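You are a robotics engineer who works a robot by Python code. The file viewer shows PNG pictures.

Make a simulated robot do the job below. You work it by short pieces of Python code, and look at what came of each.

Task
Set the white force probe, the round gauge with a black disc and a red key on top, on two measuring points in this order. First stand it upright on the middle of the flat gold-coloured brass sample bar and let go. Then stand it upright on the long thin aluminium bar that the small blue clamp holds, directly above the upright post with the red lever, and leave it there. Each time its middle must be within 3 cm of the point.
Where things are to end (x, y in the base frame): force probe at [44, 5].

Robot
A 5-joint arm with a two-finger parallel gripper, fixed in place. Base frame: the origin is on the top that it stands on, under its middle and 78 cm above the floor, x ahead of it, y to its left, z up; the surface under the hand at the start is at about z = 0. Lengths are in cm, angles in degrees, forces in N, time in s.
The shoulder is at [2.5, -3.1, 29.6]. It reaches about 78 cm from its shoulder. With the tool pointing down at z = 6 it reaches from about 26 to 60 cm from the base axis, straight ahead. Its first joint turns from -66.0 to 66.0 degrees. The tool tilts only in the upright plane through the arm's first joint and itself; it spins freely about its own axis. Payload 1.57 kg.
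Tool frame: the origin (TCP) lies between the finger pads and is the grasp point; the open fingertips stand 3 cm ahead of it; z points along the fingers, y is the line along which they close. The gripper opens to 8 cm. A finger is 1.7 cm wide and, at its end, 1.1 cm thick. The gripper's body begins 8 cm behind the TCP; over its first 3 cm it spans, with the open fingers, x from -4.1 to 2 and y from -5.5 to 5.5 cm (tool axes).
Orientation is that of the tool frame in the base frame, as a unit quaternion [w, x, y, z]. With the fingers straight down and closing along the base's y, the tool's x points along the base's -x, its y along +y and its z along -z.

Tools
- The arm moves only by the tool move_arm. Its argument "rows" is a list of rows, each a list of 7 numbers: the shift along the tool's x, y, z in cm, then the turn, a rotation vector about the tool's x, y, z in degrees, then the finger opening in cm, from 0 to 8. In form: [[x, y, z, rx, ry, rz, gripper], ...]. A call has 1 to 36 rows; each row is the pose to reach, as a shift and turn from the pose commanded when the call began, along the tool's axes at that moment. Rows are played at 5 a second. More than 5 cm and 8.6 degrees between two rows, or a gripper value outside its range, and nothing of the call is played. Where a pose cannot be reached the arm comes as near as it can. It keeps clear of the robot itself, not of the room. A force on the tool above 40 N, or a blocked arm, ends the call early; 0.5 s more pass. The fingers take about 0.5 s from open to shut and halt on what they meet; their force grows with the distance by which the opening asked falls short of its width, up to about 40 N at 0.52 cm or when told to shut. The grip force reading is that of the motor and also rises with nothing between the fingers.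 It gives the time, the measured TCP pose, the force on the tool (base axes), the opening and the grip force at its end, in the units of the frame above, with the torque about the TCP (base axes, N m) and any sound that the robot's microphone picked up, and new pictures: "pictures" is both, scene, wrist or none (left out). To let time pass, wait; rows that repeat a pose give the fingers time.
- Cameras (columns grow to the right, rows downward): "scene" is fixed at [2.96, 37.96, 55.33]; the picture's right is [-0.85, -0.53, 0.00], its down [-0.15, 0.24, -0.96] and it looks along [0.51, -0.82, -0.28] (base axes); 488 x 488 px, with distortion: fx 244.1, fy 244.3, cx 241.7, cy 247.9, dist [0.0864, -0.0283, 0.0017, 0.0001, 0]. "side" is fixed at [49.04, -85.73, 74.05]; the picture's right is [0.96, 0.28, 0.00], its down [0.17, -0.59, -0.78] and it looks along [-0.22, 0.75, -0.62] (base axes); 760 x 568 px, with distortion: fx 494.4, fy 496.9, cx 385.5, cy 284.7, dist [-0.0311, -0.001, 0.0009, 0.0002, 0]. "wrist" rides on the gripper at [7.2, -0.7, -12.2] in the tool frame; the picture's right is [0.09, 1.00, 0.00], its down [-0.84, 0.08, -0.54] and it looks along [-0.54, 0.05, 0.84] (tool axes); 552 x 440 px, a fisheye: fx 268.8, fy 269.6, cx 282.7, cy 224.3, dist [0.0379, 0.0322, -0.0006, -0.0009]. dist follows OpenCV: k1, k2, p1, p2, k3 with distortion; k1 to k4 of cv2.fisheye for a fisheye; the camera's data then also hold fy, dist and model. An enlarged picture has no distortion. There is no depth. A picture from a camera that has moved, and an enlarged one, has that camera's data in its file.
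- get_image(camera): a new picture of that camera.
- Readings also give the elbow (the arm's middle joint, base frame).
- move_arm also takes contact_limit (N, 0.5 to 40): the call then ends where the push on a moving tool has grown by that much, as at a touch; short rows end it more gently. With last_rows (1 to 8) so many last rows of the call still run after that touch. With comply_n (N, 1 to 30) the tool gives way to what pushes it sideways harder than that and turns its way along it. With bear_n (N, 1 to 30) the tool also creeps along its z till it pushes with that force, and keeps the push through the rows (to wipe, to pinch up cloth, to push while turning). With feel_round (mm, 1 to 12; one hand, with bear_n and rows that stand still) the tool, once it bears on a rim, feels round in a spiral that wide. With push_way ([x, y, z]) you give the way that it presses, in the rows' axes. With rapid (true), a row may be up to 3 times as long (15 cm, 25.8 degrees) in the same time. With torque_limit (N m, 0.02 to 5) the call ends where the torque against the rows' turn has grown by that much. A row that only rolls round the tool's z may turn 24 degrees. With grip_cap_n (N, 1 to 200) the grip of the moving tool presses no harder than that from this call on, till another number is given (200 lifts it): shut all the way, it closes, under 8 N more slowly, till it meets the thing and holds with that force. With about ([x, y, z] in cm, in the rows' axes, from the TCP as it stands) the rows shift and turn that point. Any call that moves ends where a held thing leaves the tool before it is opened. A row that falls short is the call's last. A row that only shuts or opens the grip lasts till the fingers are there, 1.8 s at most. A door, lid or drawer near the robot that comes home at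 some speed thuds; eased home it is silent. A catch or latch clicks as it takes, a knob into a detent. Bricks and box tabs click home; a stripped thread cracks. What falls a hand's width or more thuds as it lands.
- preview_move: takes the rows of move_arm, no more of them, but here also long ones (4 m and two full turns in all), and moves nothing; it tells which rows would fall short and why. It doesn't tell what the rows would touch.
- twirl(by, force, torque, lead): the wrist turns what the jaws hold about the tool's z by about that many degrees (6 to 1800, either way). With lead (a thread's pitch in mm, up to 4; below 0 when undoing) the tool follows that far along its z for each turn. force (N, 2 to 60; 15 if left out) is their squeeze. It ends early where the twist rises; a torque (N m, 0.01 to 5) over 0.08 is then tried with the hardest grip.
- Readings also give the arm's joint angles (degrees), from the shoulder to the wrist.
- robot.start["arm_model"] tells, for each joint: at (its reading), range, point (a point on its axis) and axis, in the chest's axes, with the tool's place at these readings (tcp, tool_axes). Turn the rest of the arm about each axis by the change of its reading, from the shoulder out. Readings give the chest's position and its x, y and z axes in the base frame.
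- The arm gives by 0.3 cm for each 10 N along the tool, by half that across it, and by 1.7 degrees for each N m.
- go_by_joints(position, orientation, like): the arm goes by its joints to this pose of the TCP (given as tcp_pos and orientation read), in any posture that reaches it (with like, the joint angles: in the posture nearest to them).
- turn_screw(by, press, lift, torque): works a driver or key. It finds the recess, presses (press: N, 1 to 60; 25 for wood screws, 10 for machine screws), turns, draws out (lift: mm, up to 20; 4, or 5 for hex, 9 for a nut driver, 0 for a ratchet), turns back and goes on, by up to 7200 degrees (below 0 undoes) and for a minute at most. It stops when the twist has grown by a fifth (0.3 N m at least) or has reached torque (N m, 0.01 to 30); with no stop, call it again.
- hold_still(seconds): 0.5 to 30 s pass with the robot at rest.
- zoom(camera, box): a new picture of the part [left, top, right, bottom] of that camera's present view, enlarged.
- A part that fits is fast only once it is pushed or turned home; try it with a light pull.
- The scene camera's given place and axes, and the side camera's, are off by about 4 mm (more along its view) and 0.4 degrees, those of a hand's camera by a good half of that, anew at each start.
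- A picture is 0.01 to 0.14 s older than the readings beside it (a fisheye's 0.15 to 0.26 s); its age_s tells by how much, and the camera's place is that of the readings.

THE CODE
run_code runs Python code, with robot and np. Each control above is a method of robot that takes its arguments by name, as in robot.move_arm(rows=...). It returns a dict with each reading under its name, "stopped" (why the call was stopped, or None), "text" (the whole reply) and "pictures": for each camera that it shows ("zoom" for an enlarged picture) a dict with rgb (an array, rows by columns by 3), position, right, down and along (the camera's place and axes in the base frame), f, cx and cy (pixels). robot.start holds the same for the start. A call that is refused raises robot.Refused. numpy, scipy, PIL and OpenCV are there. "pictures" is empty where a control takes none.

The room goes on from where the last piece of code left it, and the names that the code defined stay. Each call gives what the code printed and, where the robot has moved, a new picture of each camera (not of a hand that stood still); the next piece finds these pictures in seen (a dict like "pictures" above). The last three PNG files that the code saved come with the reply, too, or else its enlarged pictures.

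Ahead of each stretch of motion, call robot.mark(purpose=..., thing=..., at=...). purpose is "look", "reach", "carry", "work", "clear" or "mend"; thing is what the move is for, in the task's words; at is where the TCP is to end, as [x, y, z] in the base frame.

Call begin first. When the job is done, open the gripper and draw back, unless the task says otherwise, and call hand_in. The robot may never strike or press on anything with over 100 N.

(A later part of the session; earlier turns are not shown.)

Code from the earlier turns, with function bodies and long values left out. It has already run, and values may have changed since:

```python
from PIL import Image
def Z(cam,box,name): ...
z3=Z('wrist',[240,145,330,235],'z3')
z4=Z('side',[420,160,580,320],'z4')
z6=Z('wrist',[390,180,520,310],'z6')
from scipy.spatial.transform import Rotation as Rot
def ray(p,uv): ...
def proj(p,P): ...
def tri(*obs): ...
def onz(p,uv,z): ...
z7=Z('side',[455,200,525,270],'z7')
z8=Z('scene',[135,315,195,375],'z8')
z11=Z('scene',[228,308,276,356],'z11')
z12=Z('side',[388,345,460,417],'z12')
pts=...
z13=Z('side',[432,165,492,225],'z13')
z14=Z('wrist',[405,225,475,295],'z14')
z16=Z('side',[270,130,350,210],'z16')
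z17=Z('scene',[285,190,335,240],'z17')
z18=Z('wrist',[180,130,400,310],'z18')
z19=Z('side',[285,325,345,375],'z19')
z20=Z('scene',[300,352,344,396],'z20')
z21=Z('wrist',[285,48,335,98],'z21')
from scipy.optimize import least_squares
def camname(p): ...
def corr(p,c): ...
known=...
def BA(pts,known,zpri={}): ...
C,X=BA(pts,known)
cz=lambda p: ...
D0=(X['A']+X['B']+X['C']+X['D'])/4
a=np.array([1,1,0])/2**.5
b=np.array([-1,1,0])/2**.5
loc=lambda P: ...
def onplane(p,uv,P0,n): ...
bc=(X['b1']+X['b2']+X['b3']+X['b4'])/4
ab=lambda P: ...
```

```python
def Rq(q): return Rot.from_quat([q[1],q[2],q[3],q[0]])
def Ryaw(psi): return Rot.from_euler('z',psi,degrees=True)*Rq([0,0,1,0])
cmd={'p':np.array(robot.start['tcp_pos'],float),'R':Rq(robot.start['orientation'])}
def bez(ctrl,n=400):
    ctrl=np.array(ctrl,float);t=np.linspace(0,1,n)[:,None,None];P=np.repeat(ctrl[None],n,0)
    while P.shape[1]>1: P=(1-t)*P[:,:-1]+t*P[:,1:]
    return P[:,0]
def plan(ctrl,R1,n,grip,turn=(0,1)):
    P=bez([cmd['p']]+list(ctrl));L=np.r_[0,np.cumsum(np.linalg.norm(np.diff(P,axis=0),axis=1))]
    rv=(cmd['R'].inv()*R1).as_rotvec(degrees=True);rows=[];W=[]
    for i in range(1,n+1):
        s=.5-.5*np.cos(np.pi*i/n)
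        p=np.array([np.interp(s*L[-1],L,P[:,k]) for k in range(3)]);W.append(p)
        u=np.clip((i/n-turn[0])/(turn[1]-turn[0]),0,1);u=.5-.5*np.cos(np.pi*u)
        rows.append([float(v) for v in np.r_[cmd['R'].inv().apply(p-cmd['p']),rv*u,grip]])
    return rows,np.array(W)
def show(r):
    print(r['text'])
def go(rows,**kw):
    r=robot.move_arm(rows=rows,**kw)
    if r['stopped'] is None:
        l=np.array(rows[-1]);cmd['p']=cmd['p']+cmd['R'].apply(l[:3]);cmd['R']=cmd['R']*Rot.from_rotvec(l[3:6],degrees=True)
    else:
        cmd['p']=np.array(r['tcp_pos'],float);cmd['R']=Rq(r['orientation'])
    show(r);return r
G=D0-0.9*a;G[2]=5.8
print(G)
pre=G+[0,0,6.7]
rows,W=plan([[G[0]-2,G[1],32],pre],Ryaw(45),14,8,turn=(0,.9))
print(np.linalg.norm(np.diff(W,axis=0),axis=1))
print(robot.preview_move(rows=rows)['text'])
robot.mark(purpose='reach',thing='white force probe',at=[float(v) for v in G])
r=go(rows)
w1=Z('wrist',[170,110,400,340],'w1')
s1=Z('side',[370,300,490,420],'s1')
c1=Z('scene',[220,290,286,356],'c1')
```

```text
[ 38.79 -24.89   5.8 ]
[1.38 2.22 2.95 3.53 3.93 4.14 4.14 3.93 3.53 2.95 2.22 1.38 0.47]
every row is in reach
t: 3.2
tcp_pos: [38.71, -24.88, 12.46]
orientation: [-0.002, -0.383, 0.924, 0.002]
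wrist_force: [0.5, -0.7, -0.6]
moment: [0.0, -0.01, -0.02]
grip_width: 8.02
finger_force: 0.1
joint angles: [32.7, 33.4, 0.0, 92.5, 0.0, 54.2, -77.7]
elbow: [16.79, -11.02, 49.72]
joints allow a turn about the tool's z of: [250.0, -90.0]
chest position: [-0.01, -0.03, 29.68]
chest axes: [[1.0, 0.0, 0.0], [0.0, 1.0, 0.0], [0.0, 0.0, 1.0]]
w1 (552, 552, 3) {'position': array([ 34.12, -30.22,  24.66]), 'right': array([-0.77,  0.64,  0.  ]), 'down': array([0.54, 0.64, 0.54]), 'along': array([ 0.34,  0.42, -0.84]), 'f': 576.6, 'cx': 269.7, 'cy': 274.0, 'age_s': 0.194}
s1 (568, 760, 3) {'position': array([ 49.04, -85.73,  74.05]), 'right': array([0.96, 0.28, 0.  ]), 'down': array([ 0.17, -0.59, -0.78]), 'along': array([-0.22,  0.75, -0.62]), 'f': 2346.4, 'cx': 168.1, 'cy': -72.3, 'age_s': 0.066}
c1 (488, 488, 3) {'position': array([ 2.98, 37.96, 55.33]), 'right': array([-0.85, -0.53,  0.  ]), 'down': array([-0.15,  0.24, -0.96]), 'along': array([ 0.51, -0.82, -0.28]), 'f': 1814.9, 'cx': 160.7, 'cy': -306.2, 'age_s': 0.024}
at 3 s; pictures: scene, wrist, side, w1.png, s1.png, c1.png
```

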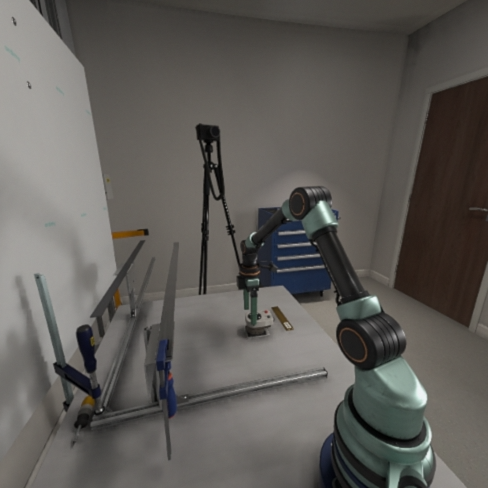

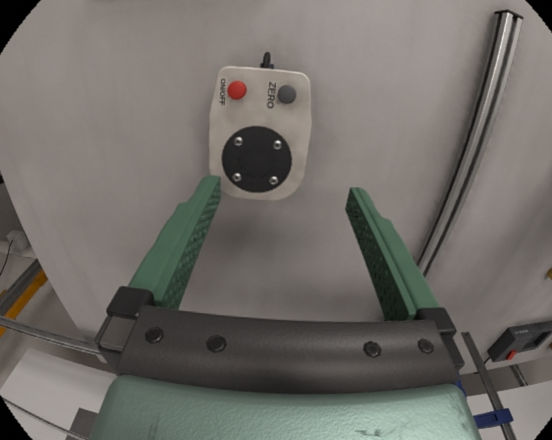

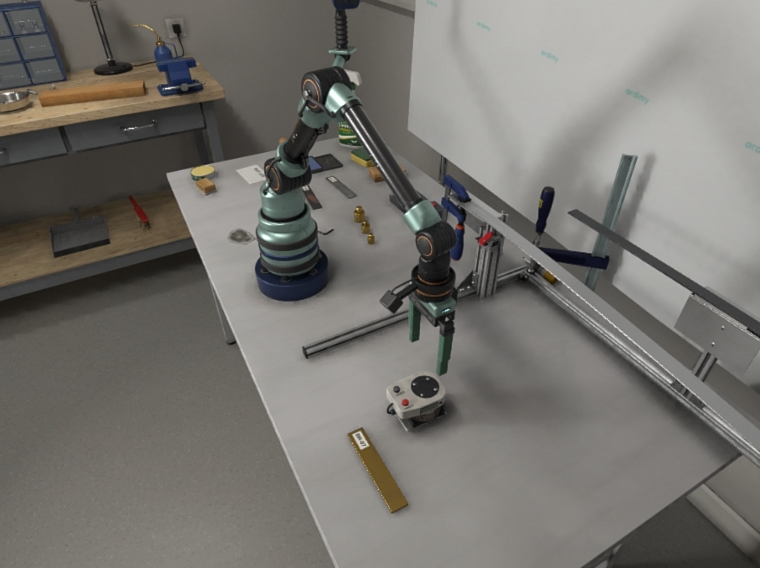

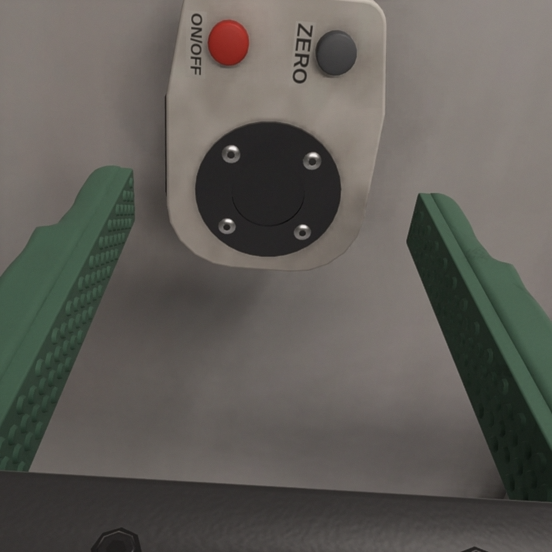

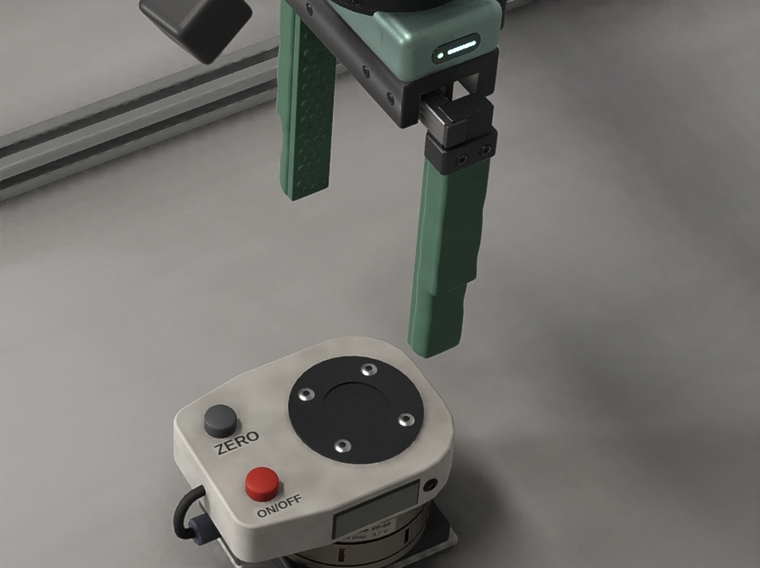

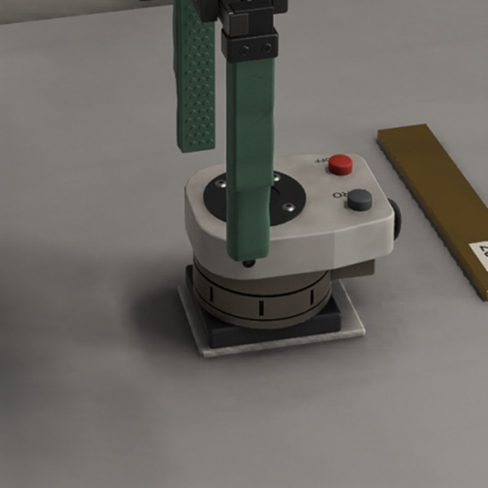

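```python
p2={
'A':[(s1,(306,394)),(w1,(312,161)),(c1,(288,207))],
'B':[(s1,(369,368)),(w1,(302,233))],
'C':[(s1,(406,419)),(w1,(226,227)),(c1,(220,183))],
'D':[(s1,(343,445)),(w1,(231,154)),(c1,(275,178))],
'red':[(s1,(261,479)),(w1,(228,42)),(c1,(341,161))],
'grey':[(s1,(220,416)),(w1,(337,52)),(c1,(360,196))]}
X2={}
for k,v in p2.items():
    X2[k],e=tri(*[(cz(p),uv) for p,uv in v]);print(k,X2[k],e,X2[k]-X[k])
def fit2d(Xn):
    ks=list(Xn);A=np.array([loc(X[k])[:2] for k in ks]);B=np.array([Xn[k][:2] for k in ks])
    A0=A-A.mean(0);B0=B-B.mean(0)
    th=np.arctan2((A0[:,0]*B0[:,1]-A0[:,1]*B0[:,0]).sum(),(A0*B0).sum())
    R=np.array([[np.cos(th),-np.sin(th)],[np.sin(th),np.cos(th)]])
    return B.mean(0)-R@A.mean(0),np.degrees(th)
print(fit2d(X2))
now=robot.get_image(camera='side')['pictures']['side']
d=np.abs(now['rgb'].astype(int)-robot.start['pictures']['side']['rgb'].astype(int)).max(2)
Image.fromarray(np.clip(d*4,0,255).astype('uint8')).save('diff.png')
w2=Z('wrist',[175,40,345,210],'w2')
s2=Z('side',[378,362,458,442],'s2')
```

```text
A [ 37.12 -27.06   7.58] [2.32 2.57 1.02] [-0.42 -2.79  0.62]
B [ 39.71 -21.34   1.75] [1.71 1.71] [ 0.27  1.02 -5.23]
C [ 40.77 -27.11   7.57] [2.38 2.62 1.07] [-0.55 -2.86  0.59]
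D [ 38.91 -28.83   7.38] [2.34 2.68 1.25] [-0.52 -2.68  0.38]
red [ 36.68 -31.3    7.4 ] [2.23 2.72 1.48] [-0.49 -2.52  0.15]
grey [ 34.53 -29.11   7.64] [2.24 2.6  1.24] [-0.38 -2.59  0.4 ]
(array([ 39.06, -26.31]), np.float64(45.96995565367438))
w2 (552, 552, 3) {'position': array([ 34.1 , -30.23,  24.68]), 'right': array([-0.77,  0.64,  0.  ]), 'down': array([0.54, 0.64, 0.54]), 'along': array([ 0.35,  0.42, -0.84]), 'f': 709.2, 'cx': 352.2, 'cy': 589.5, 'age_s': 0.194}
s2 (568, 760, 3) {'position': array([ 49.04, -85.73,  74.05]), 'right': array([0.96, 0.28, 0.  ]), 'down': array([ 0.17, -0.59, -0.78]), 'along': array([-0.22,  0.75, -0.62]), 'f': 3512.2, 'cx': 148.5, 'cy': -547.0, 'age_s': 0.066}
at 3 s; pictures: diff.png, w2.png, s2.png
```

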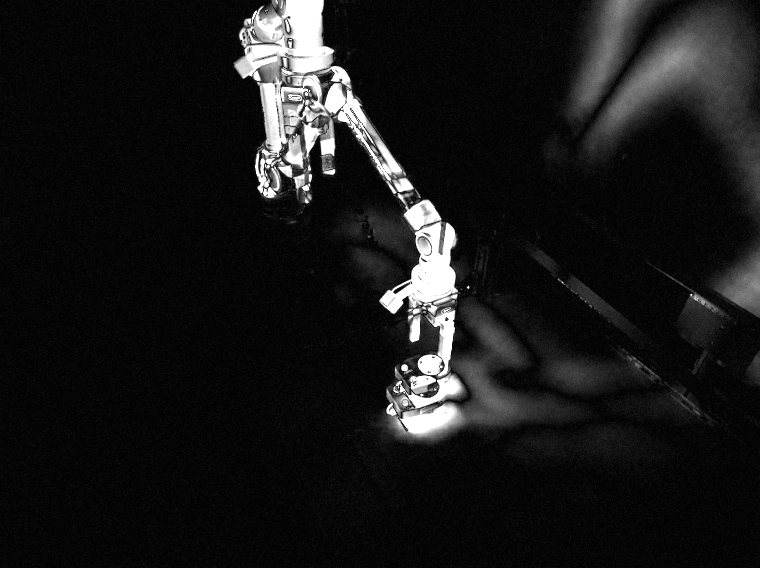

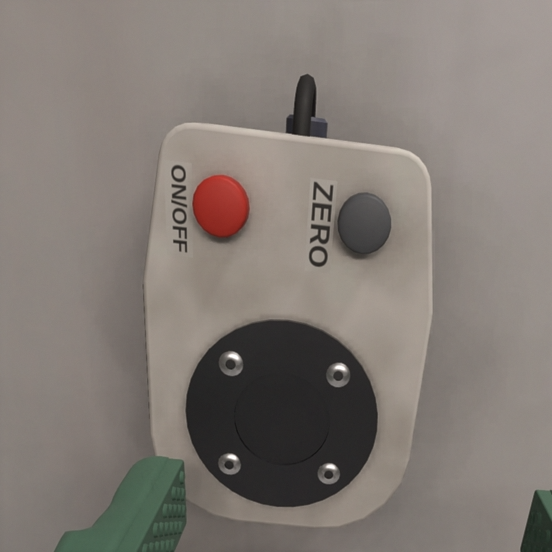

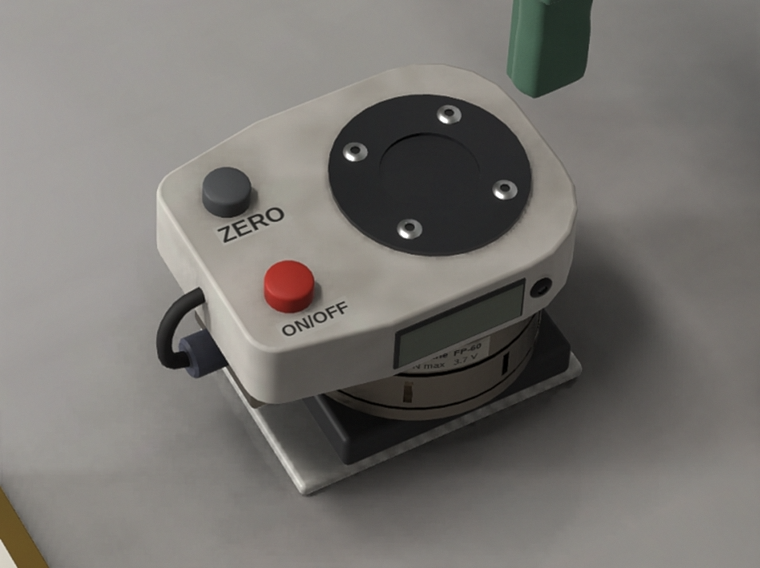

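```python
p2={
'A':[(s2,(355,151)),(w2,(338,375)),(c1,(288,207))],
'B':[(s2,(449,113)),(w2,(328,474))],
'C':[(s2,(505,188)),(w2,(229,464)),(c1,(220,183))],
'D':[(s2,(409,228)),(w2,(230,363)),(c1,(275,178))],
'red':[(s2,(289,280)),(w2,(220,204)),(c1,(341,161))],
'grey':[(s2,(226,185)),(w2,(364,222)),(c1,(360,196))]}
X2={}
for k,v in p2.items():
    X2[k],e=tri(*[(cz(p),uv) for p,uv in v]);print(k,X2[k],e,X2[k]-X[k])
print(fit2d(X2))
print('wrist only',fit2d({k:onz(cz(w2),v[1][1],X[k][2]) for k,v in p2.items()}))
s3=Z('side',[378,362,458,442],'s3')
print(np.abs(s3['rgb'].astype(int)-s2['rgb'].astype(int)).mean())
print(onz(cz(w2),(145,285),6.6),onz(cz(w2),(433,315),6.6))
```

```text
A [ 37.37 -28.16   7.12] [1.16 1.37 0.68] [-0.17 -3.89  0.16]
B [ 39.67 -24.61   4.23] [0.79 0.79] [ 0.24 -2.25 -2.75]
C [ 41.1  -28.26   7.13] [1.18 1.38 0.71] [-0.21 -4.    0.16]
D [ 39.18 -30.07   6.99] [1.13 1.41 0.8 ] [-0.24 -3.92 -0.  ]
red [ 36.9  -32.62   7.12] [1.04 1.41 0.92] [-0.28 -3.84 -0.13]
grey [ 34.71 -30.31   7.27] [1.09 1.37 0.8 ] [-0.2  -3.8   0.03]
(array([ 39.3 , -27.89]), np.float64(44.469730102625135))
wrist only (array([ 39.45, -26.78]), np.float64(43.807625988115745))
s3 (568, 760, 3) {'position': array([ 49.04, -85.73,  74.05]), 'right': array([0.96, 0.28, 0.  ]), 'down': array([ 0.17, -0.59, -0.78]), 'along': array([-0.22,  0.75, -0.62]), 'f': 3512.2, 'cx': 148.5, 'cy': -547.0, 'age_s': 0.066}
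0.8446549913516185
[ 39.77 -31.2    6.6 ] [ 34.95 -26.29   6.6 ]
at 3 s; pictures: s3.png
```

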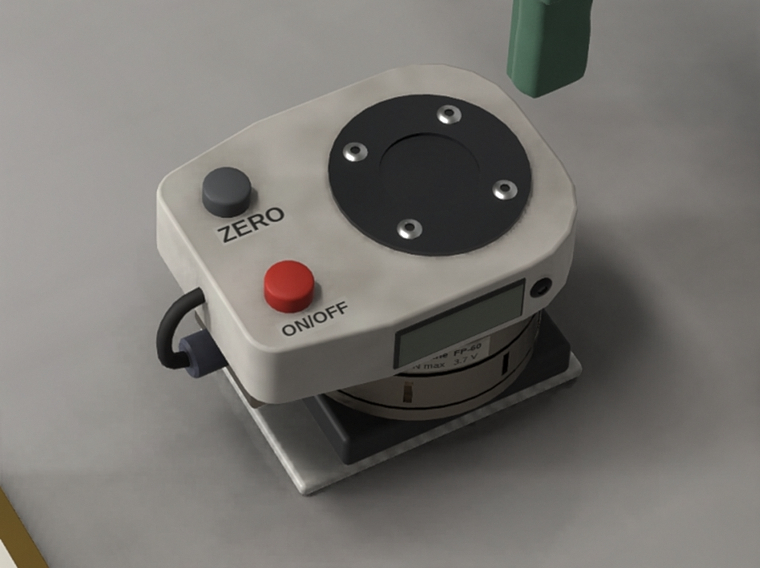

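```python
print('side only',fit2d({k:onz(cz(s2),v[0][1],X[k][2]) for k,v in p2.items()}))
print('scene only',fit2d({k:onz(cz(c1),v[2][1],X[k][2]) for k,v in p2.items() if len(v)>2}))
r=robot.hold_still(seconds=0.5);show(r)
w3=Z('wrist',[120,20,320,220],'w3')
s3=Z('side',[378,362,458,442],'s3')
c3=Z('scene',[234,298,284,348],'c3')
```

```text
side only (array([ 39.48, -29.6 ]), np.float64(43.04303723745024))
scene only (array([ 39.44, -29.54]), np.float64(43.09494021315506))
t: 3.9
tcp_pos: [38.69, -24.89, 12.49]
orientation: [-0.001, -0.382, 0.924, 0.001]
wrist_force: [-0.4, 0.8, -0.3]
mean force: [-0.04, -0.39, 0.09]
moment: [-0.01, 0.01, -0.02]
grip_width: 8.02
finger_force: 0.0
joint angles: [32.7, 33.3, 0.0, 92.6, 0.0, 54.2, -77.6]
elbow: [16.79, -11.02, 49.72]
chest position: [-0.01, -0.03, 29.68]
chest axes: [[1.0, 0.0, 0.0], [0.0, 1.0, 0.0], [0.0, 0.0, 1.0]]
w3 (552, 552, 3) {'position': array([ 34.09, -30.22,  24.69]), 'right': array([-0.77,  0.64,  0.  ]), 'down': array([0.54, 0.64, 0.54]), 'along': array([ 0.35,  0.42, -0.84]), 'f': 546.5, 'cx': 454.2, 'cy': 560.5, 'age_s': 0.205}
s3 (568, 760, 3) {'position': array([ 49.04, -85.73,  74.05]), 'right': array([0.96, 0.28, 0.  ]), 'down': array([ 0.17, -0.59, -0.78]), 'along': array([-0.22,  0.75, -0.62]), 'f': 3512.2, 'cx': 148.5, 'cy': -547.0, 'age_s': 0.11}
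c3 (488, 488, 3) {'position': array([ 2.98, 37.96, 55.33]), 'right': array([-0.85, -0.53,  0.  ]), 'down': array([-0.15,  0.24, -0.96]), 'along': array([ 0.51, -0.82, -0.28]), 'f': 2399.9, 'cx': 75.1, 'cy': -484.6, 'age_s': 0.034}
at 4 s; pictures: scene, wrist, side, w3.png, s3.png, c3.png
```

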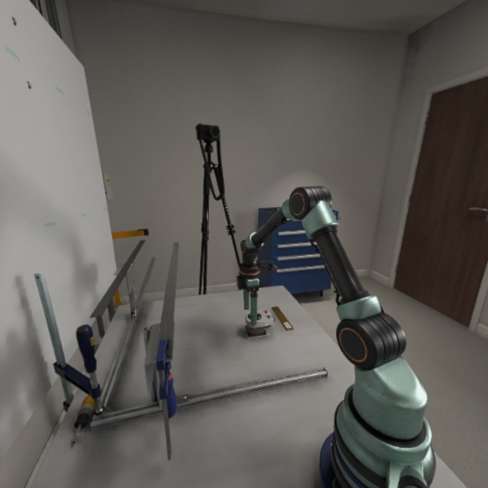

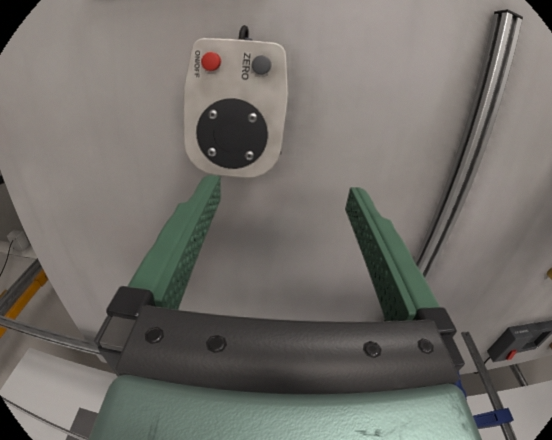

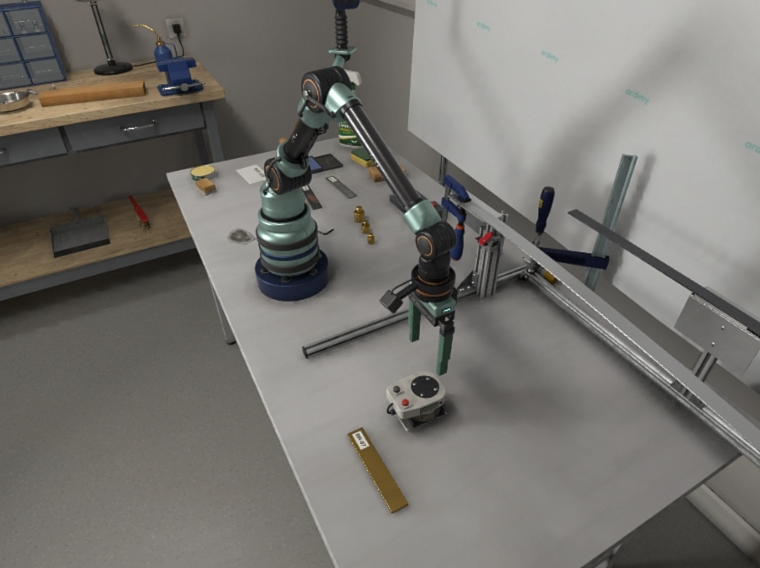

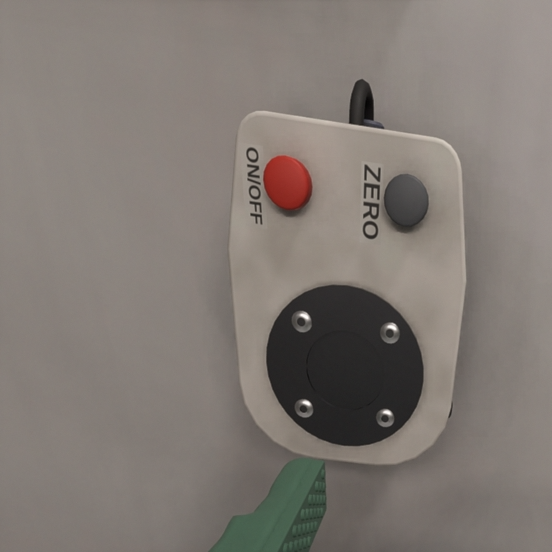

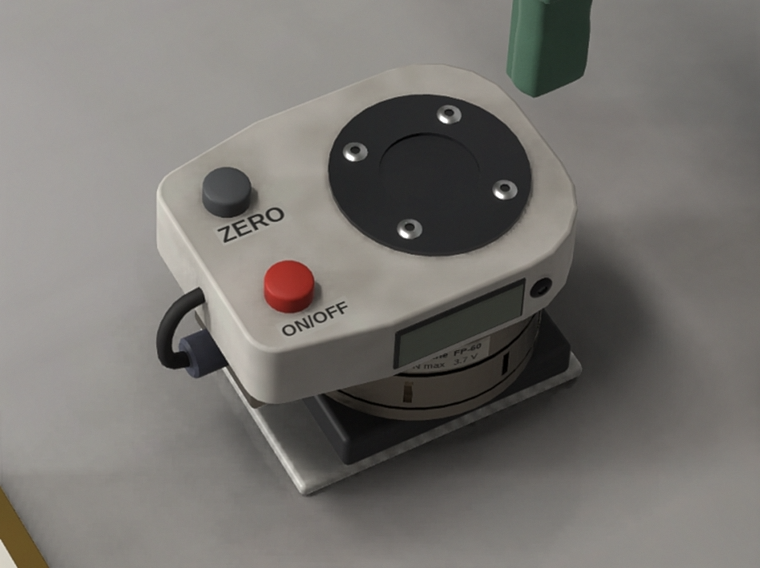

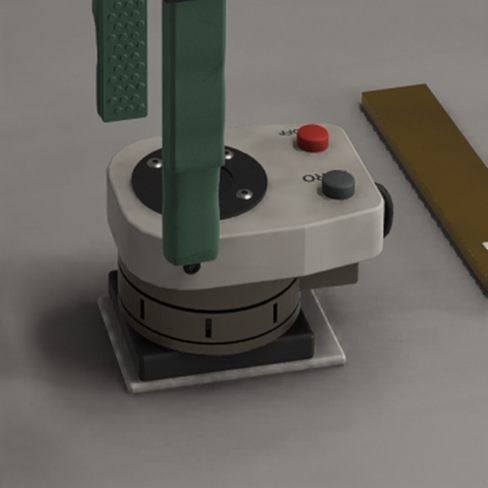

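```python
p3={
'A':[(s3,(355,151)),(w3,(389,333)),(c3,(244,194))],
'B':[(s3,(449,113)),(w3,(385,418))],
'C':[(s3,(505,188)),(w3,(303,408)),(c3,(155,162))],
'D':[(s3,(409,228)),(w3,(301,321)),(c3,(227,153))],
'red':[(s3,(289,280)),(w3,(286,181)),(c3,(313,133))],
'grey':[(s3,(226,185)),(w3,(406,199)),(c3,(339,179))]}
X3={}
for k,v in p3.items():
    X3[k],e=tri(*[(cz(p),uv) for p,uv in v]);print(k,X3[k],e,X3[k]-X[k])
print(fit2d(X3))
print('wrist only',fit2d({k:onz(cz(w3),v[1][1],X[k][2]) for k,v in p3.items()}))
e1,e2=onz(cz(w3),(229,250),6.6),onz(cz(w3),(467,281),6.6);print(e1,e2,np.linalg.norm(e1-e2))
```

```text
A [ 37.57 -29.36   6.95] [0.12 0.16 0.09] [ 0.03 -5.1  -0.02]
B [ 39.55 -27.38   6.67] [0.07 0.07] [ 0.11 -5.02 -0.31]
C [ 41.33 -29.5    6.98] [0.12 0.15 0.1 ] [ 0.01 -5.24  0.  ]
D [ 39.36 -31.33   6.98] [0.14 0.2  0.14] [-0.07 -5.18 -0.02]
red [ 37.04 -33.84   7.2 ] [0.12 0.19 0.14] [-0.13 -5.06 -0.06]
grey [ 34.87 -31.52   7.23] [0.12 0.18 0.12] [-0.05 -5.01 -0.  ]
(array([ 39.45, -29.4 ]), np.float64(43.03429289198806))
wrist only (array([ 39.47, -29.26]), np.float64(42.84244041493216))
[ 39.66 -33.74   6.6 ] [ 34.93 -28.75   6.6 ] 6.880162873326721
at 4 s; pictures: none, as the robot has not moved
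```

```python
pts2=dict(pts);pts2.update({k+'_3':v for k,v in p3.items()})
T=np.array(r['tcp_pos']);Rt=Rq(r['orientation'])
tp=lambda x,y:tuple(T+Rt.apply([x,y,3]))
w1b=dict(w1);w1b.update({k:w3[k] for k in ['position','right','down','along']})
known2=known+[(tp(.83,4.01),[(s1,(293,200)),(w1b,(419,194))]),(tp(-.83,4.01),[(s1,(328,188)),(w1b,(407,240))]),
 (tp(.83,-4.01),[(c3,(147,117)),(w1b,(132,169))]),(tp(-.83,-4.01),[(c3,(105,121)),(w1b,(134,216))])]
C,X=BA(pts2,known2)
D0=(X['A']+X['B']+X['C']+X['D'])/4
X3={k:X[k+'_3'] for k in p3}
print(fit2d(X3))
print('wrist only',fit2d({k:onz(cz(w3),v[1][1],X[k][2]) for k,v in p3.items()}))
print('w1',D0,fit2d({k:onz(cz(w1),uv,X[k][2]) for k,uv in dict(A=(312,161),B=(302,233),C=(226,227),D=(231,154),red=(228,42),grey=(337,52)).items()}))
```

```text
cost 25.520112591887393
[[ 0.33 -0.05 -0.47 -0.57 -0.1   0.59]
 [-0.07  0.09 -0.2   0.05 -0.22 -0.21]
 [-0.21 -0.25 -0.08  0.08  0.18  0.04]]
A [ 37.51 -24.06   6.78] [0.49 0.91 0.81]
B [ 39.41 -22.15   6.8 ] [0.3  0.36 0.51]
C [ 41.3  -24.04   6.79] [0.2  0.48 0.6 ]
D [ 39.4  -25.95   6.81] [0.31 0.3  0.5 ]
red [ 37.14 -28.6    7.06] [0.42 1.17 1.04]
grey [ 34.87 -26.33   7.05] [0.33 1.12 0.71]
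b1 [ 27.96 -38.39   0.49] [0.89 0.62 0.73]
b2 [ 30.04 -36.31   0.5 ] [0.59 0.81 1.16]
b3 [ 41.35 -47.6    0.52] [0.25 0.48 0.43]
b4 [ 39.28 -49.69   0.53] [0.21 0.35 1.37]
base_greyback [ 34.05 -25.53   0.28] [1.07 0.96]
base_greyfront [ 39.63 -19.79   0.45] [1.12 0.91]
base_redfront [ 43.65 -23.7    0.32] [0.1  0.15]
brk_far [46.88  6.58 21.88] [0.27 1.67 2.05]
brk_near [43.38  3.1  21.84] [1.5  0.49 2.11]
rail_near [ 13.99 -23.58   1.92] [1.03 1.29 1.71]
rail_far [ 12.69 -22.28   1.93] [0.11 0.08 0.05]
brk_endnear [34.38 12.08 21.86] [0.72 0.18 1.55]
bar_endnear [35.   11.68 22.1 ] [0.48 0.49]
rivet [44.1   3.24 17.34] [1.09 1.43]
A_3 [ 37.56 -29.33   6.74] [0.54 0.7  0.12]
B_3 [ 39.51 -27.48   6.76] [0.01 0.01]
C_3 [ 41.35 -29.45   6.78] [0.32 0.28 0.18]
D_3 [ 39.38 -31.3    6.77] [0.6  1.06 1.46]
red_3 [ 37.04 -33.84   7.01] [0.48 0.66 0.7 ]
grey_3 [ 34.85 -31.51   7.04] [0.28 0.46 0.45]
[[-0.06  0.04  0.04]
 [-0.11  0.07  0.02]
 [-0.01 -0.1  -0.02]
 [-0.1  -0.08 -0.08]
 [-0.04  0.16  0.08]
 [-0.1   0.09  0.03]
 [ 0.02  0.12 -0.02]
 [-0.05  0.01 -0.02]]
(array([ 39.45, -29.39]), np.float64(42.96376321864589))
wrist only (array([ 39.45, -29.38]), np.float64(42.88700394849347))
w1 [ 39.41 -24.05   6.8 ] (array([ 39.37, -24.17]), np.float64(44.82124237444619))
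at 4 s; pictures: none, as the robot has not moved
```

```python
dc,th=fit2d(X3)
u=np.array([np.cos(np.radians(th)),np.sin(np.radians(th))])
G=np.r_[dc-0.9*u,5.6];print(G)
rows,W=plan([[G[0],G[1]+1,12.3],[G[0]+.05,G[1],11.0]],Ryaw(th),5,8)
robot.mark(purpose='reach',thing='white force probe',at=[float(v) for v in G])
r=go(rows)
w4=Z('wrist',[180,90,390,300],'w4')
s4=Z('side',[370,345,470,445],'s4')
```

```text
[ 38.79 -30.     5.6 ]
t: 5.3
tcp_pos: [38.73, -30.15, 10.97]
orientation: [0.0, -0.365, 0.931, -0.001]
wrist_force: [0.1, -0.4, 0.5]
moment: [-0.01, -0.02, 0.0]
grip_width: 8.02
finger_force: 0.1
joint angles: [37.8, 40.9, 0.0, 83.3, 0.0, 55.7, -80.6]
elbow: [17.68, -13.74, 47.46]
joints allow a turn about the tool's z of: [250.0, -90.0]
chest position: [-0.01, -0.03, 29.68]
chest axes: [[1.0, 0.0, 0.0], [0.0, 1.0, 0.0], [0.0, 0.0, 1.0]]
w4 (552, 552, 3) {'position': array([ 33.92, -35.49,  23.14]), 'right': array([-0.74,  0.67, -0.  ]), 'down': array([0.56, 0.63, 0.54]), 'along': array([ 0.36,  0.4 , -0.84]), 'f': 625.3, 'cx': 269.1, 'cy': 357.9, 'age_s': 0.176}
s4 (568, 760, 3) {'position': array([ 49.04, -85.73,  74.05]), 'right': array([0.96, 0.28, 0.  ]), 'down': array([ 0.17, -0.59, -0.78]), 'along': array([-0.22,  0.75, -0.62]), 'f': 2809.8, 'cx': 183.1, 'cy': -341.1, 'age_s': 0.081}
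at 5 s; pictures: scene, wrist, side, w4.png, s4.png
```

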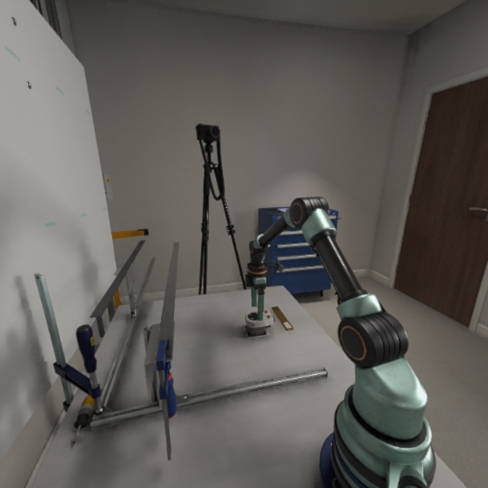

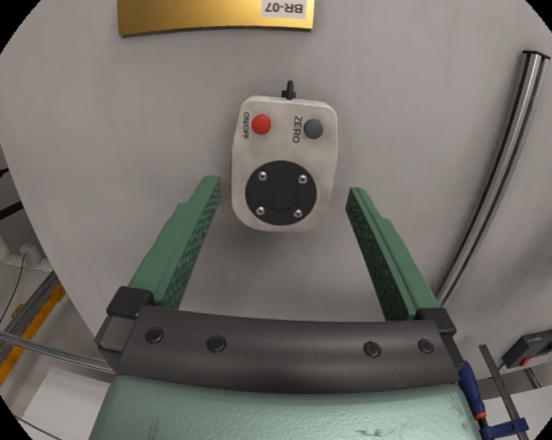

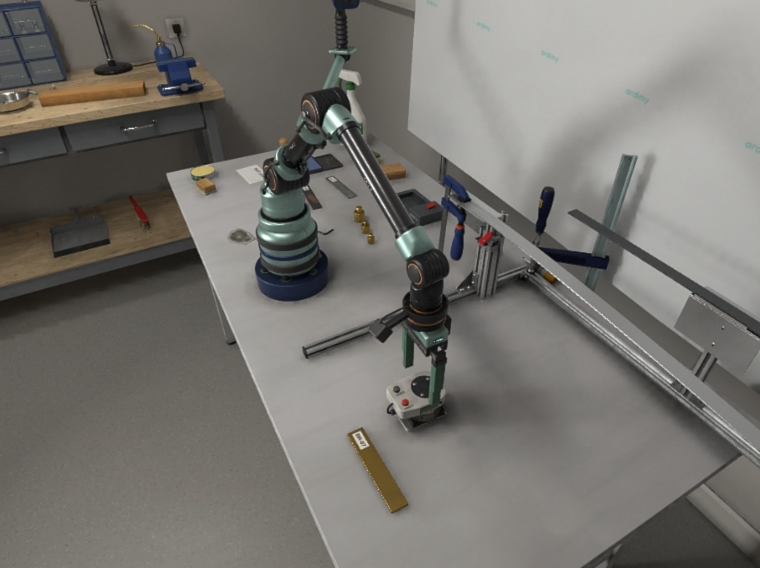

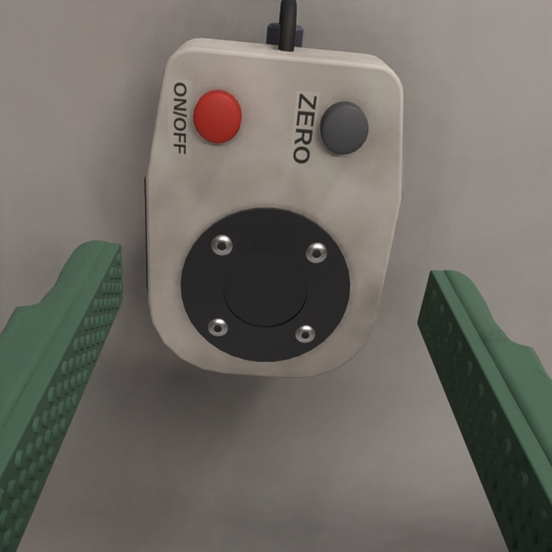

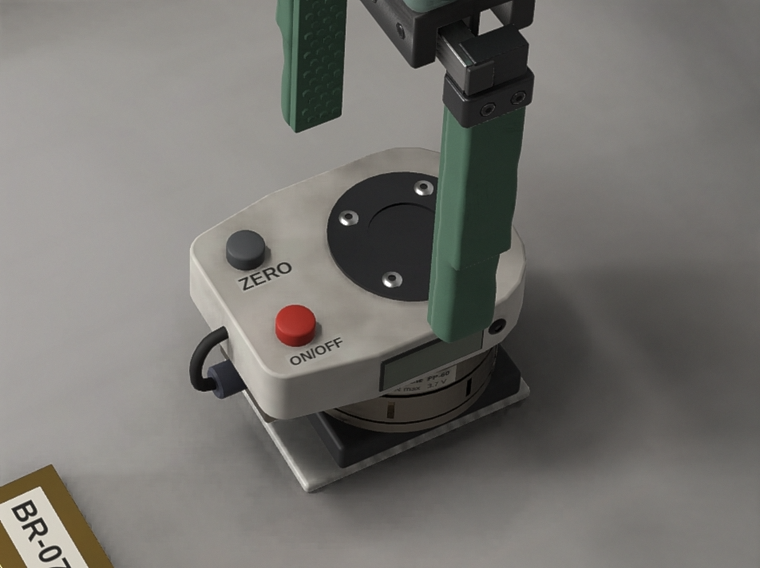

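```python
d4,t4=fit2d({k:onz(cz(w4),uv,X[k][2]) for k,uv in dict(A=(316,253),B=(304,334),C=(217,328),D=(221,245),red=(217,116),grey=(344,127)).items()})
print(d4,t4)
T=np.array(r['tcp_pos']);Rt=Rq(r['orientation'])
for uv in [(146,180),(148,290),(401,200),(386,305)]:
    print(Rt.inv().apply(onz(cz(w4),uv,6.4)-T))
print(cmd['p'])
```

```text
[ 39.46 -29.78] 43.004835614637955
[ 2.04 -3.66  4.58]
[-1.25 -3.64  4.58]
[2.14 3.26 4.57]
[-1.09  3.48  4.56]
[ 38.84 -30.    11.  ]
at 5 s; pictures: none, as the robot has not moved
```

```python
chk=fit2d({k:onz(cz(s4),uv,X[k][2]) for k,uv in dict(A=(348,217),B=(423,187),D=(392,279),red=(295,320),grey=(245,244)).items()});print(chk)
assert np.linalg.norm(chk[0]-dc)<.2
rows,W=plan([G],Ryaw(th),7,8)
r=go(rows,contact_limit=5)
if r['stopped'] is None:
    r=go([[0,0,0,0,0,0,0]],grip_cap_n=25)
w5=Z('wrist',[160,110,410,360],'w5')
s5=Z('side',[370,345,470,445],'s5')
c5=Z('scene',[234,298,284,348],'c5')
```

```text
(array([ 39.46, -29.43]), np.float64(42.86235922038126))
t: 8.2
tcp_pos: [38.83, -29.99, 5.63]
orientation: [0.0, -0.365, 0.931, -0.001]
wrist_force: [0.3, 0.6, -0.9]
moment: [0.01, 0.03, 0.03]
grip_width: 8.02
finger_force: 0.0
joint angles: [37.8, 47.4, 0.0, 83.8, 0.0, 48.7, -80.6]
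elbow: [19.53, -15.16, 45.34]
joints allow a turn about the tool's z of: [250.0, -90.0]
chest position: [-0.01, -0.03, 29.68]
chest axes: [[1.0, 0.0, 0.0], [0.0, 1.0, 0.0], [0.0, 0.0, 1.0]]
t: 9.2
tcp_pos: [38.85, -29.98, 5.64]
orientation: [0.0, -0.365, 0.931, -0.002]
wrist_force: [-0.5, 0.3, -0.5]
mean force: [-0.24, 0.08, 0.11]
moment: [-0.11, 0.03, -0.02]
grip_width: 6.99
finger_force: 24.3
joint angles: [37.7, 47.4, 0.0, 83.9, 0.0, 48.6, -80.6]
elbow: [19.36, -15.07, 45.16]
joints allow a turn about the tool's z of: [250.0, -90.0]
chest position: [-0.01, -0.03, 29.68]
chest axes: [[1.0, 0.0, 0.0], [0.0, 1.0, 0.0], [0.0, 0.0, 1.0]]
w5 (552, 552, 3) {'position': array([ 33.91, -35.31,  17.88]), 'right': array([-0.74,  0.67, -0.  ]), 'down': array([0.56, 0.63, 0.54]), 'along': array([ 0.36,  0.4 , -0.84]), 'f': 513.7, 'cx': 270.1, 'cy': 249.3, 'age_s': 0.186}
s5 (568, 760, 3) {'position': array([ 49.04, -85.73,  74.05]), 'right': array([0.96, 0.28, 0.  ]), 'down': array([ 0.17, -0.59, -0.78]), 'along': array([-0.22,  0.75, -0.62]), 'f': 2809.8, 'cx': 183.1, 'cy': -341.1, 'age_s': 0.057}
c5 (488, 488, 3) {'position': array([ 2.98, 37.96, 55.33]), 'right': array([-0.85, -0.53,  0.  ]), 'down': array([-0.15,  0.24, -0.96]), 'along': array([ 0.51, -0.82, -0.28]), 'f': 2399.9, 'cx': 75.1, 'cy': -484.6, 'age_s': 0.048}
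at 9 s; pictures: scene, wrist, side, w5.png, s5.png, c5.png
```

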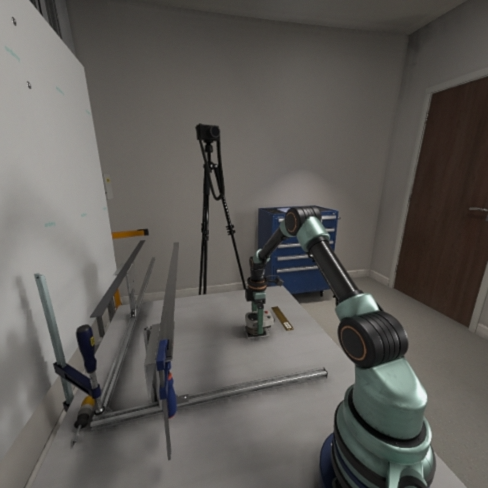

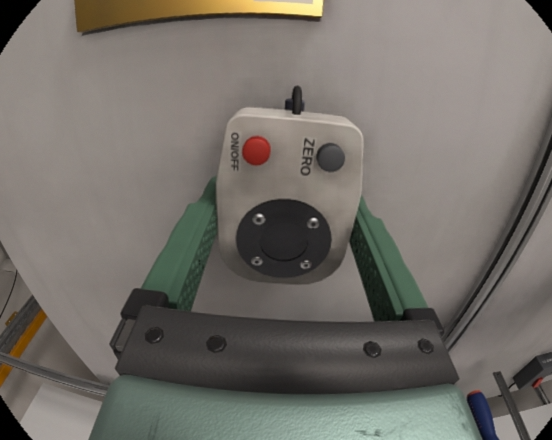

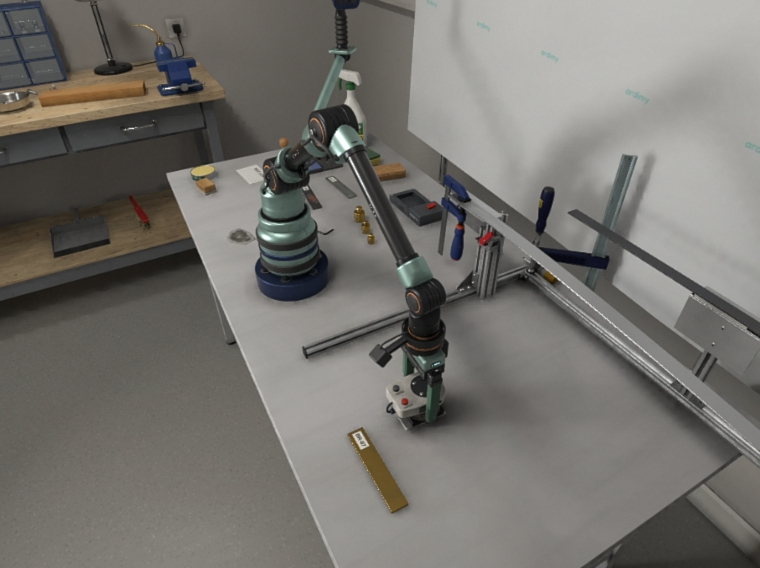

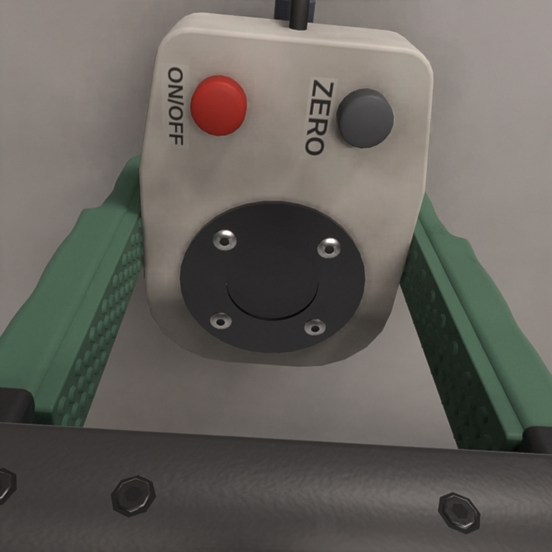

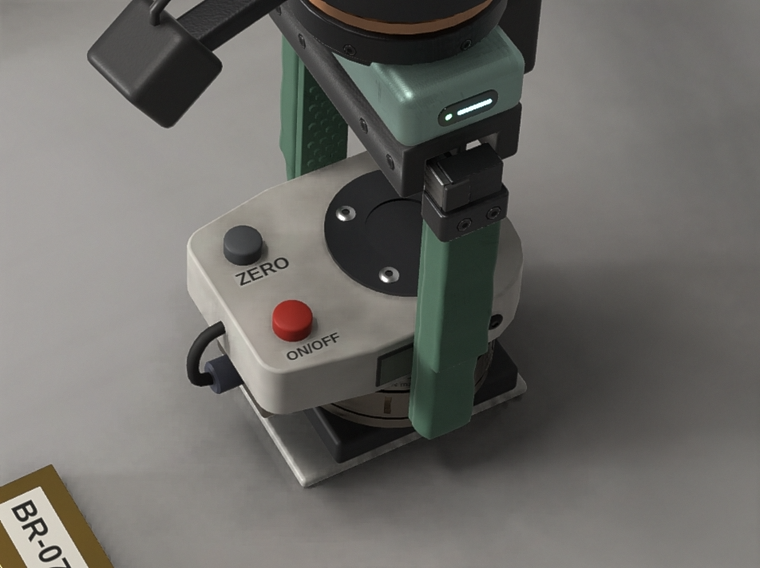

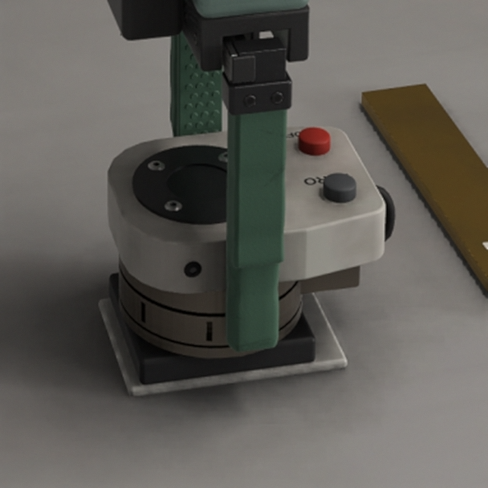

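```python
T=np.array(r['tcp_pos']);Rt=Rq(r['orientation'])
d5,t5=fit2d({k:onz(cz(w5),uv,X[k][2]) for k,uv in dict(A=(328,248),B=(315,329),C=(220,322),D=(224,240),red=(218,107),grey=(365,120)).items()})
print('disc in tool',Rt.inv().apply(np.r_[d5,6.8]-T),t5)
bc=(X['b1']+X['b2']+X['b3']+X['b4'])/4;print(bc)
B=np.r_[bc[:2],6.2]
p0=cmd['p'].copy()
rows,W=plan([p0+[0,0,7],B+[0,0,6],B+[0,0,1.2]],Ryaw(-45),20,0,turn=(.12,.98))
print(W[:6],np.abs(np.diff(np.array(rows)[:,5])).max())
print(robot.preview_move(rows=rows)['text'])
robot.mark(purpose='carry',thing='white force probe onto the middle of the brass sample bar',at=[float(v) for v in B])
r=go(rows)
w6=Z('wrist',[160,110,410,360],'w6')
s6=Z('side',[315,395,445,525],'s6')
c6=Z('scene',[255,280,311,336],'c6')
```

```text
disc in tool [-0.73  0.04 -1.16] 42.96613731074359
[ 34.66 -43.     0.51]
[[ 38.79 -30.     5.71]
 [ 38.79 -30.02   6.04]
 [ 38.77 -30.09   6.58]
 [ 38.7  -30.29   7.29]
 [ 38.58 -30.69   8.11]
 [ 38.37 -31.35   8.93]] 7.988730475667829
every row is in reach
t: 13.4
tcp_pos: [34.65, -42.85, 7.46]
orientation: [-0.001, 0.384, 0.923, 0.0]
wrist_force: [1.1, 0.0, -3.6]
moment: [-0.03, 0.0, 0.01]
grip_width: 6.99
finger_force: 23.7
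joint angles: [51.2, 59.0, 0.0, 58.6, 0.0, 62.4, -6.1]
elbow: [17.3, -21.13, 40.85]
joints allow a turn about the tool's z of: [170.0, -160.0]
chest position: [-0.01, -0.03, 29.68]
chest axes: [[1.0, 0.0, 0.0], [0.0, 1.0, 0.0], [0.0, 0.0, 1.0]]
w6 (552, 552, 3) {'position': array([ 29.03, -38.29,  19.7 ]), 'right': array([0.64, 0.77, 0.  ]), 'down': array([ 0.65, -0.54,  0.54]), 'along': array([ 0.42, -0.35, -0.84]), 'f': 513.7, 'cx': 270.1, 'cy': 249.3, 'age_s': 0.183}
s6 (568, 760, 3) {'position': array([ 49.04, -85.73,  74.05]), 'right': array([0.96, 0.28, 0.  ]), 'down': array([ 0.17, -0.59, -0.78]), 'along': array([-0.22,  0.75, -0.62]), 'f': 2147.5, 'cx': 404.0, 'cy': -477.3, 'age_s': 0.121}
c6 (488, 488, 3) {'position': array([ 2.98, 37.96, 55.33]), 'right': array([-0.85, -0.53,  0.  ]), 'down': array([-0.15,  0.24, -0.96]), 'along': array([ 0.51, -0.82, -0.28]), 'f': 2143.7, 'cx': -115.3, 'cy': -277.3, 'age_s': 0.045}
at 13 s; pictures: scene, wrist, side, w6.png, s6.png, c6.png
```

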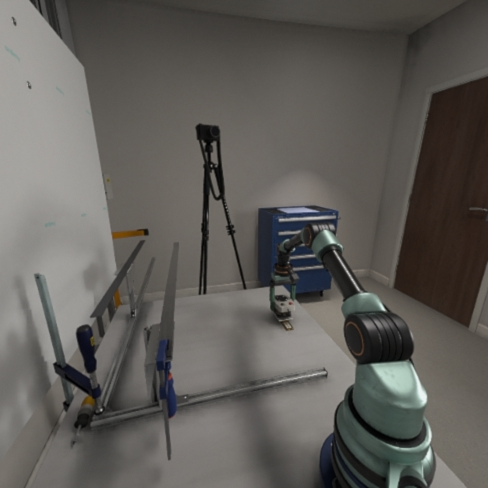

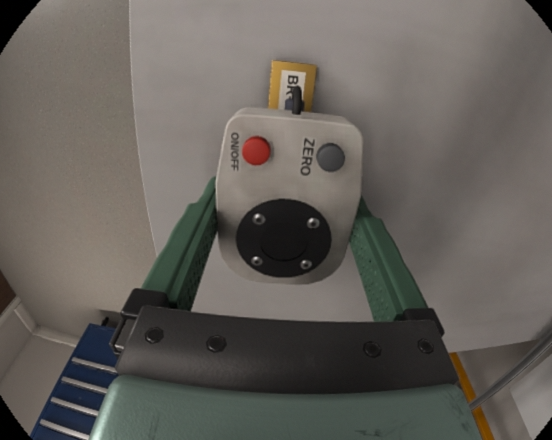

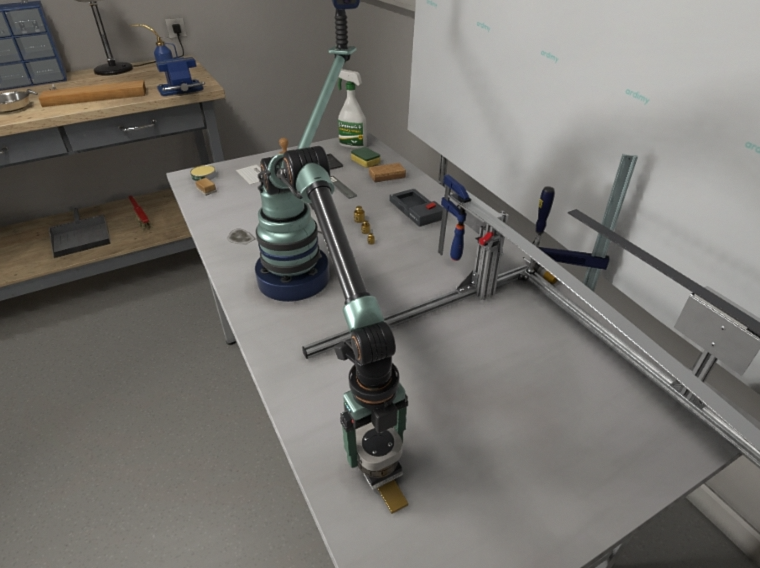

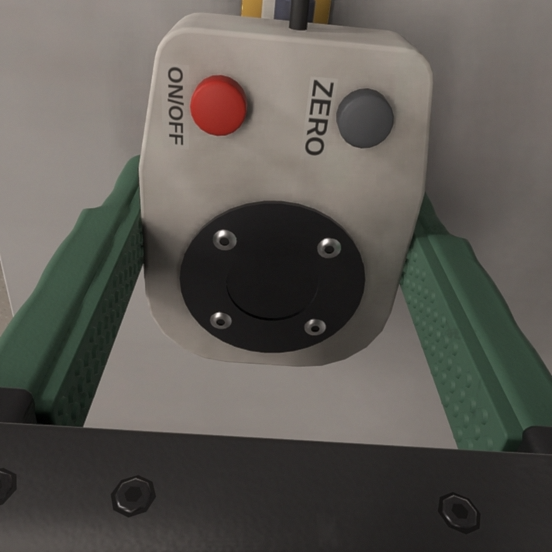

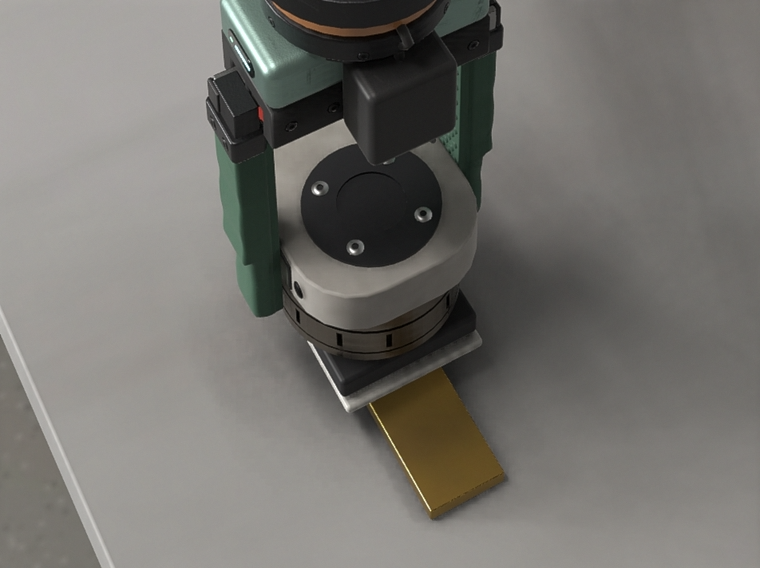

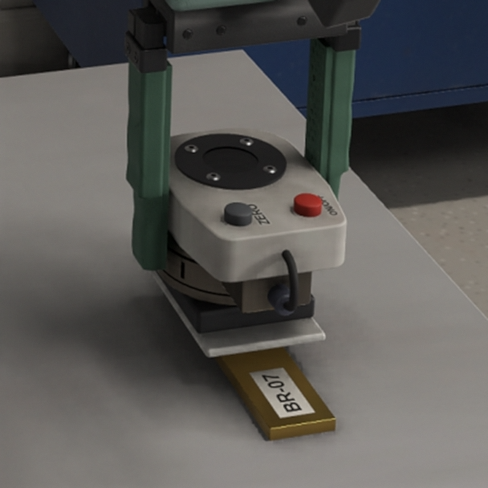

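```python
rows=[[0,0,z,0,0,0,0] for z in [.3,.6,.85,1.02,1.15,1.27,1.38]]
r=go(rows,contact_limit=3)
print(r['stopped'],cmd['p'])
c7=Z('scene',[255,280,311,336],'c7')
```

```text
t: 15.4
tcp_pos: [34.48, -42.95, 6.13]
orientation: [0.0, 0.383, 0.924, 0.0]
wrist_force: [-0.8, 0.1, -2.6]
moment: [-0.03, -0.04, -0.02]
grip_width: 6.99
finger_force: 23.8
joint angles: [51.2, 60.3, 0.0, 58.5, 0.0, 61.1, -6.1]
elbow: [17.15, -21.29, 40.39]
joints allow a turn about the tool's z of: [170.0, -160.0]
chest position: [-0.01, -0.03, 29.68]
chest axes: [[1.0, 0.0, 0.0], [0.0, 1.0, 0.0], [0.0, 0.0, 1.0]]
stopped in row 7: the force on the tool changed by as much as was asked; the commanded pose now lies on the row's line, as far along as the tool got
stopped in row 7: the force on the tool changed by as much as was asked; the commanded pose now lies on the row's line, as far along as the tool got [ 34.48 -42.95   6.13]
c7 (488, 488, 3) {'position': array([ 2.98, 37.96, 55.33]), 'right': array([-0.85, -0.53,  0.  ]), 'down': array([-0.15,  0.24, -0.96]), 'along': array([ 0.51, -0.82, -0.28]), 'f': 2143.7, 'cx': -115.3, 'cy': -277.3, 'age_s': 0.047}
at 15 s; pictures: scene, wrist, side, c7.png
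```

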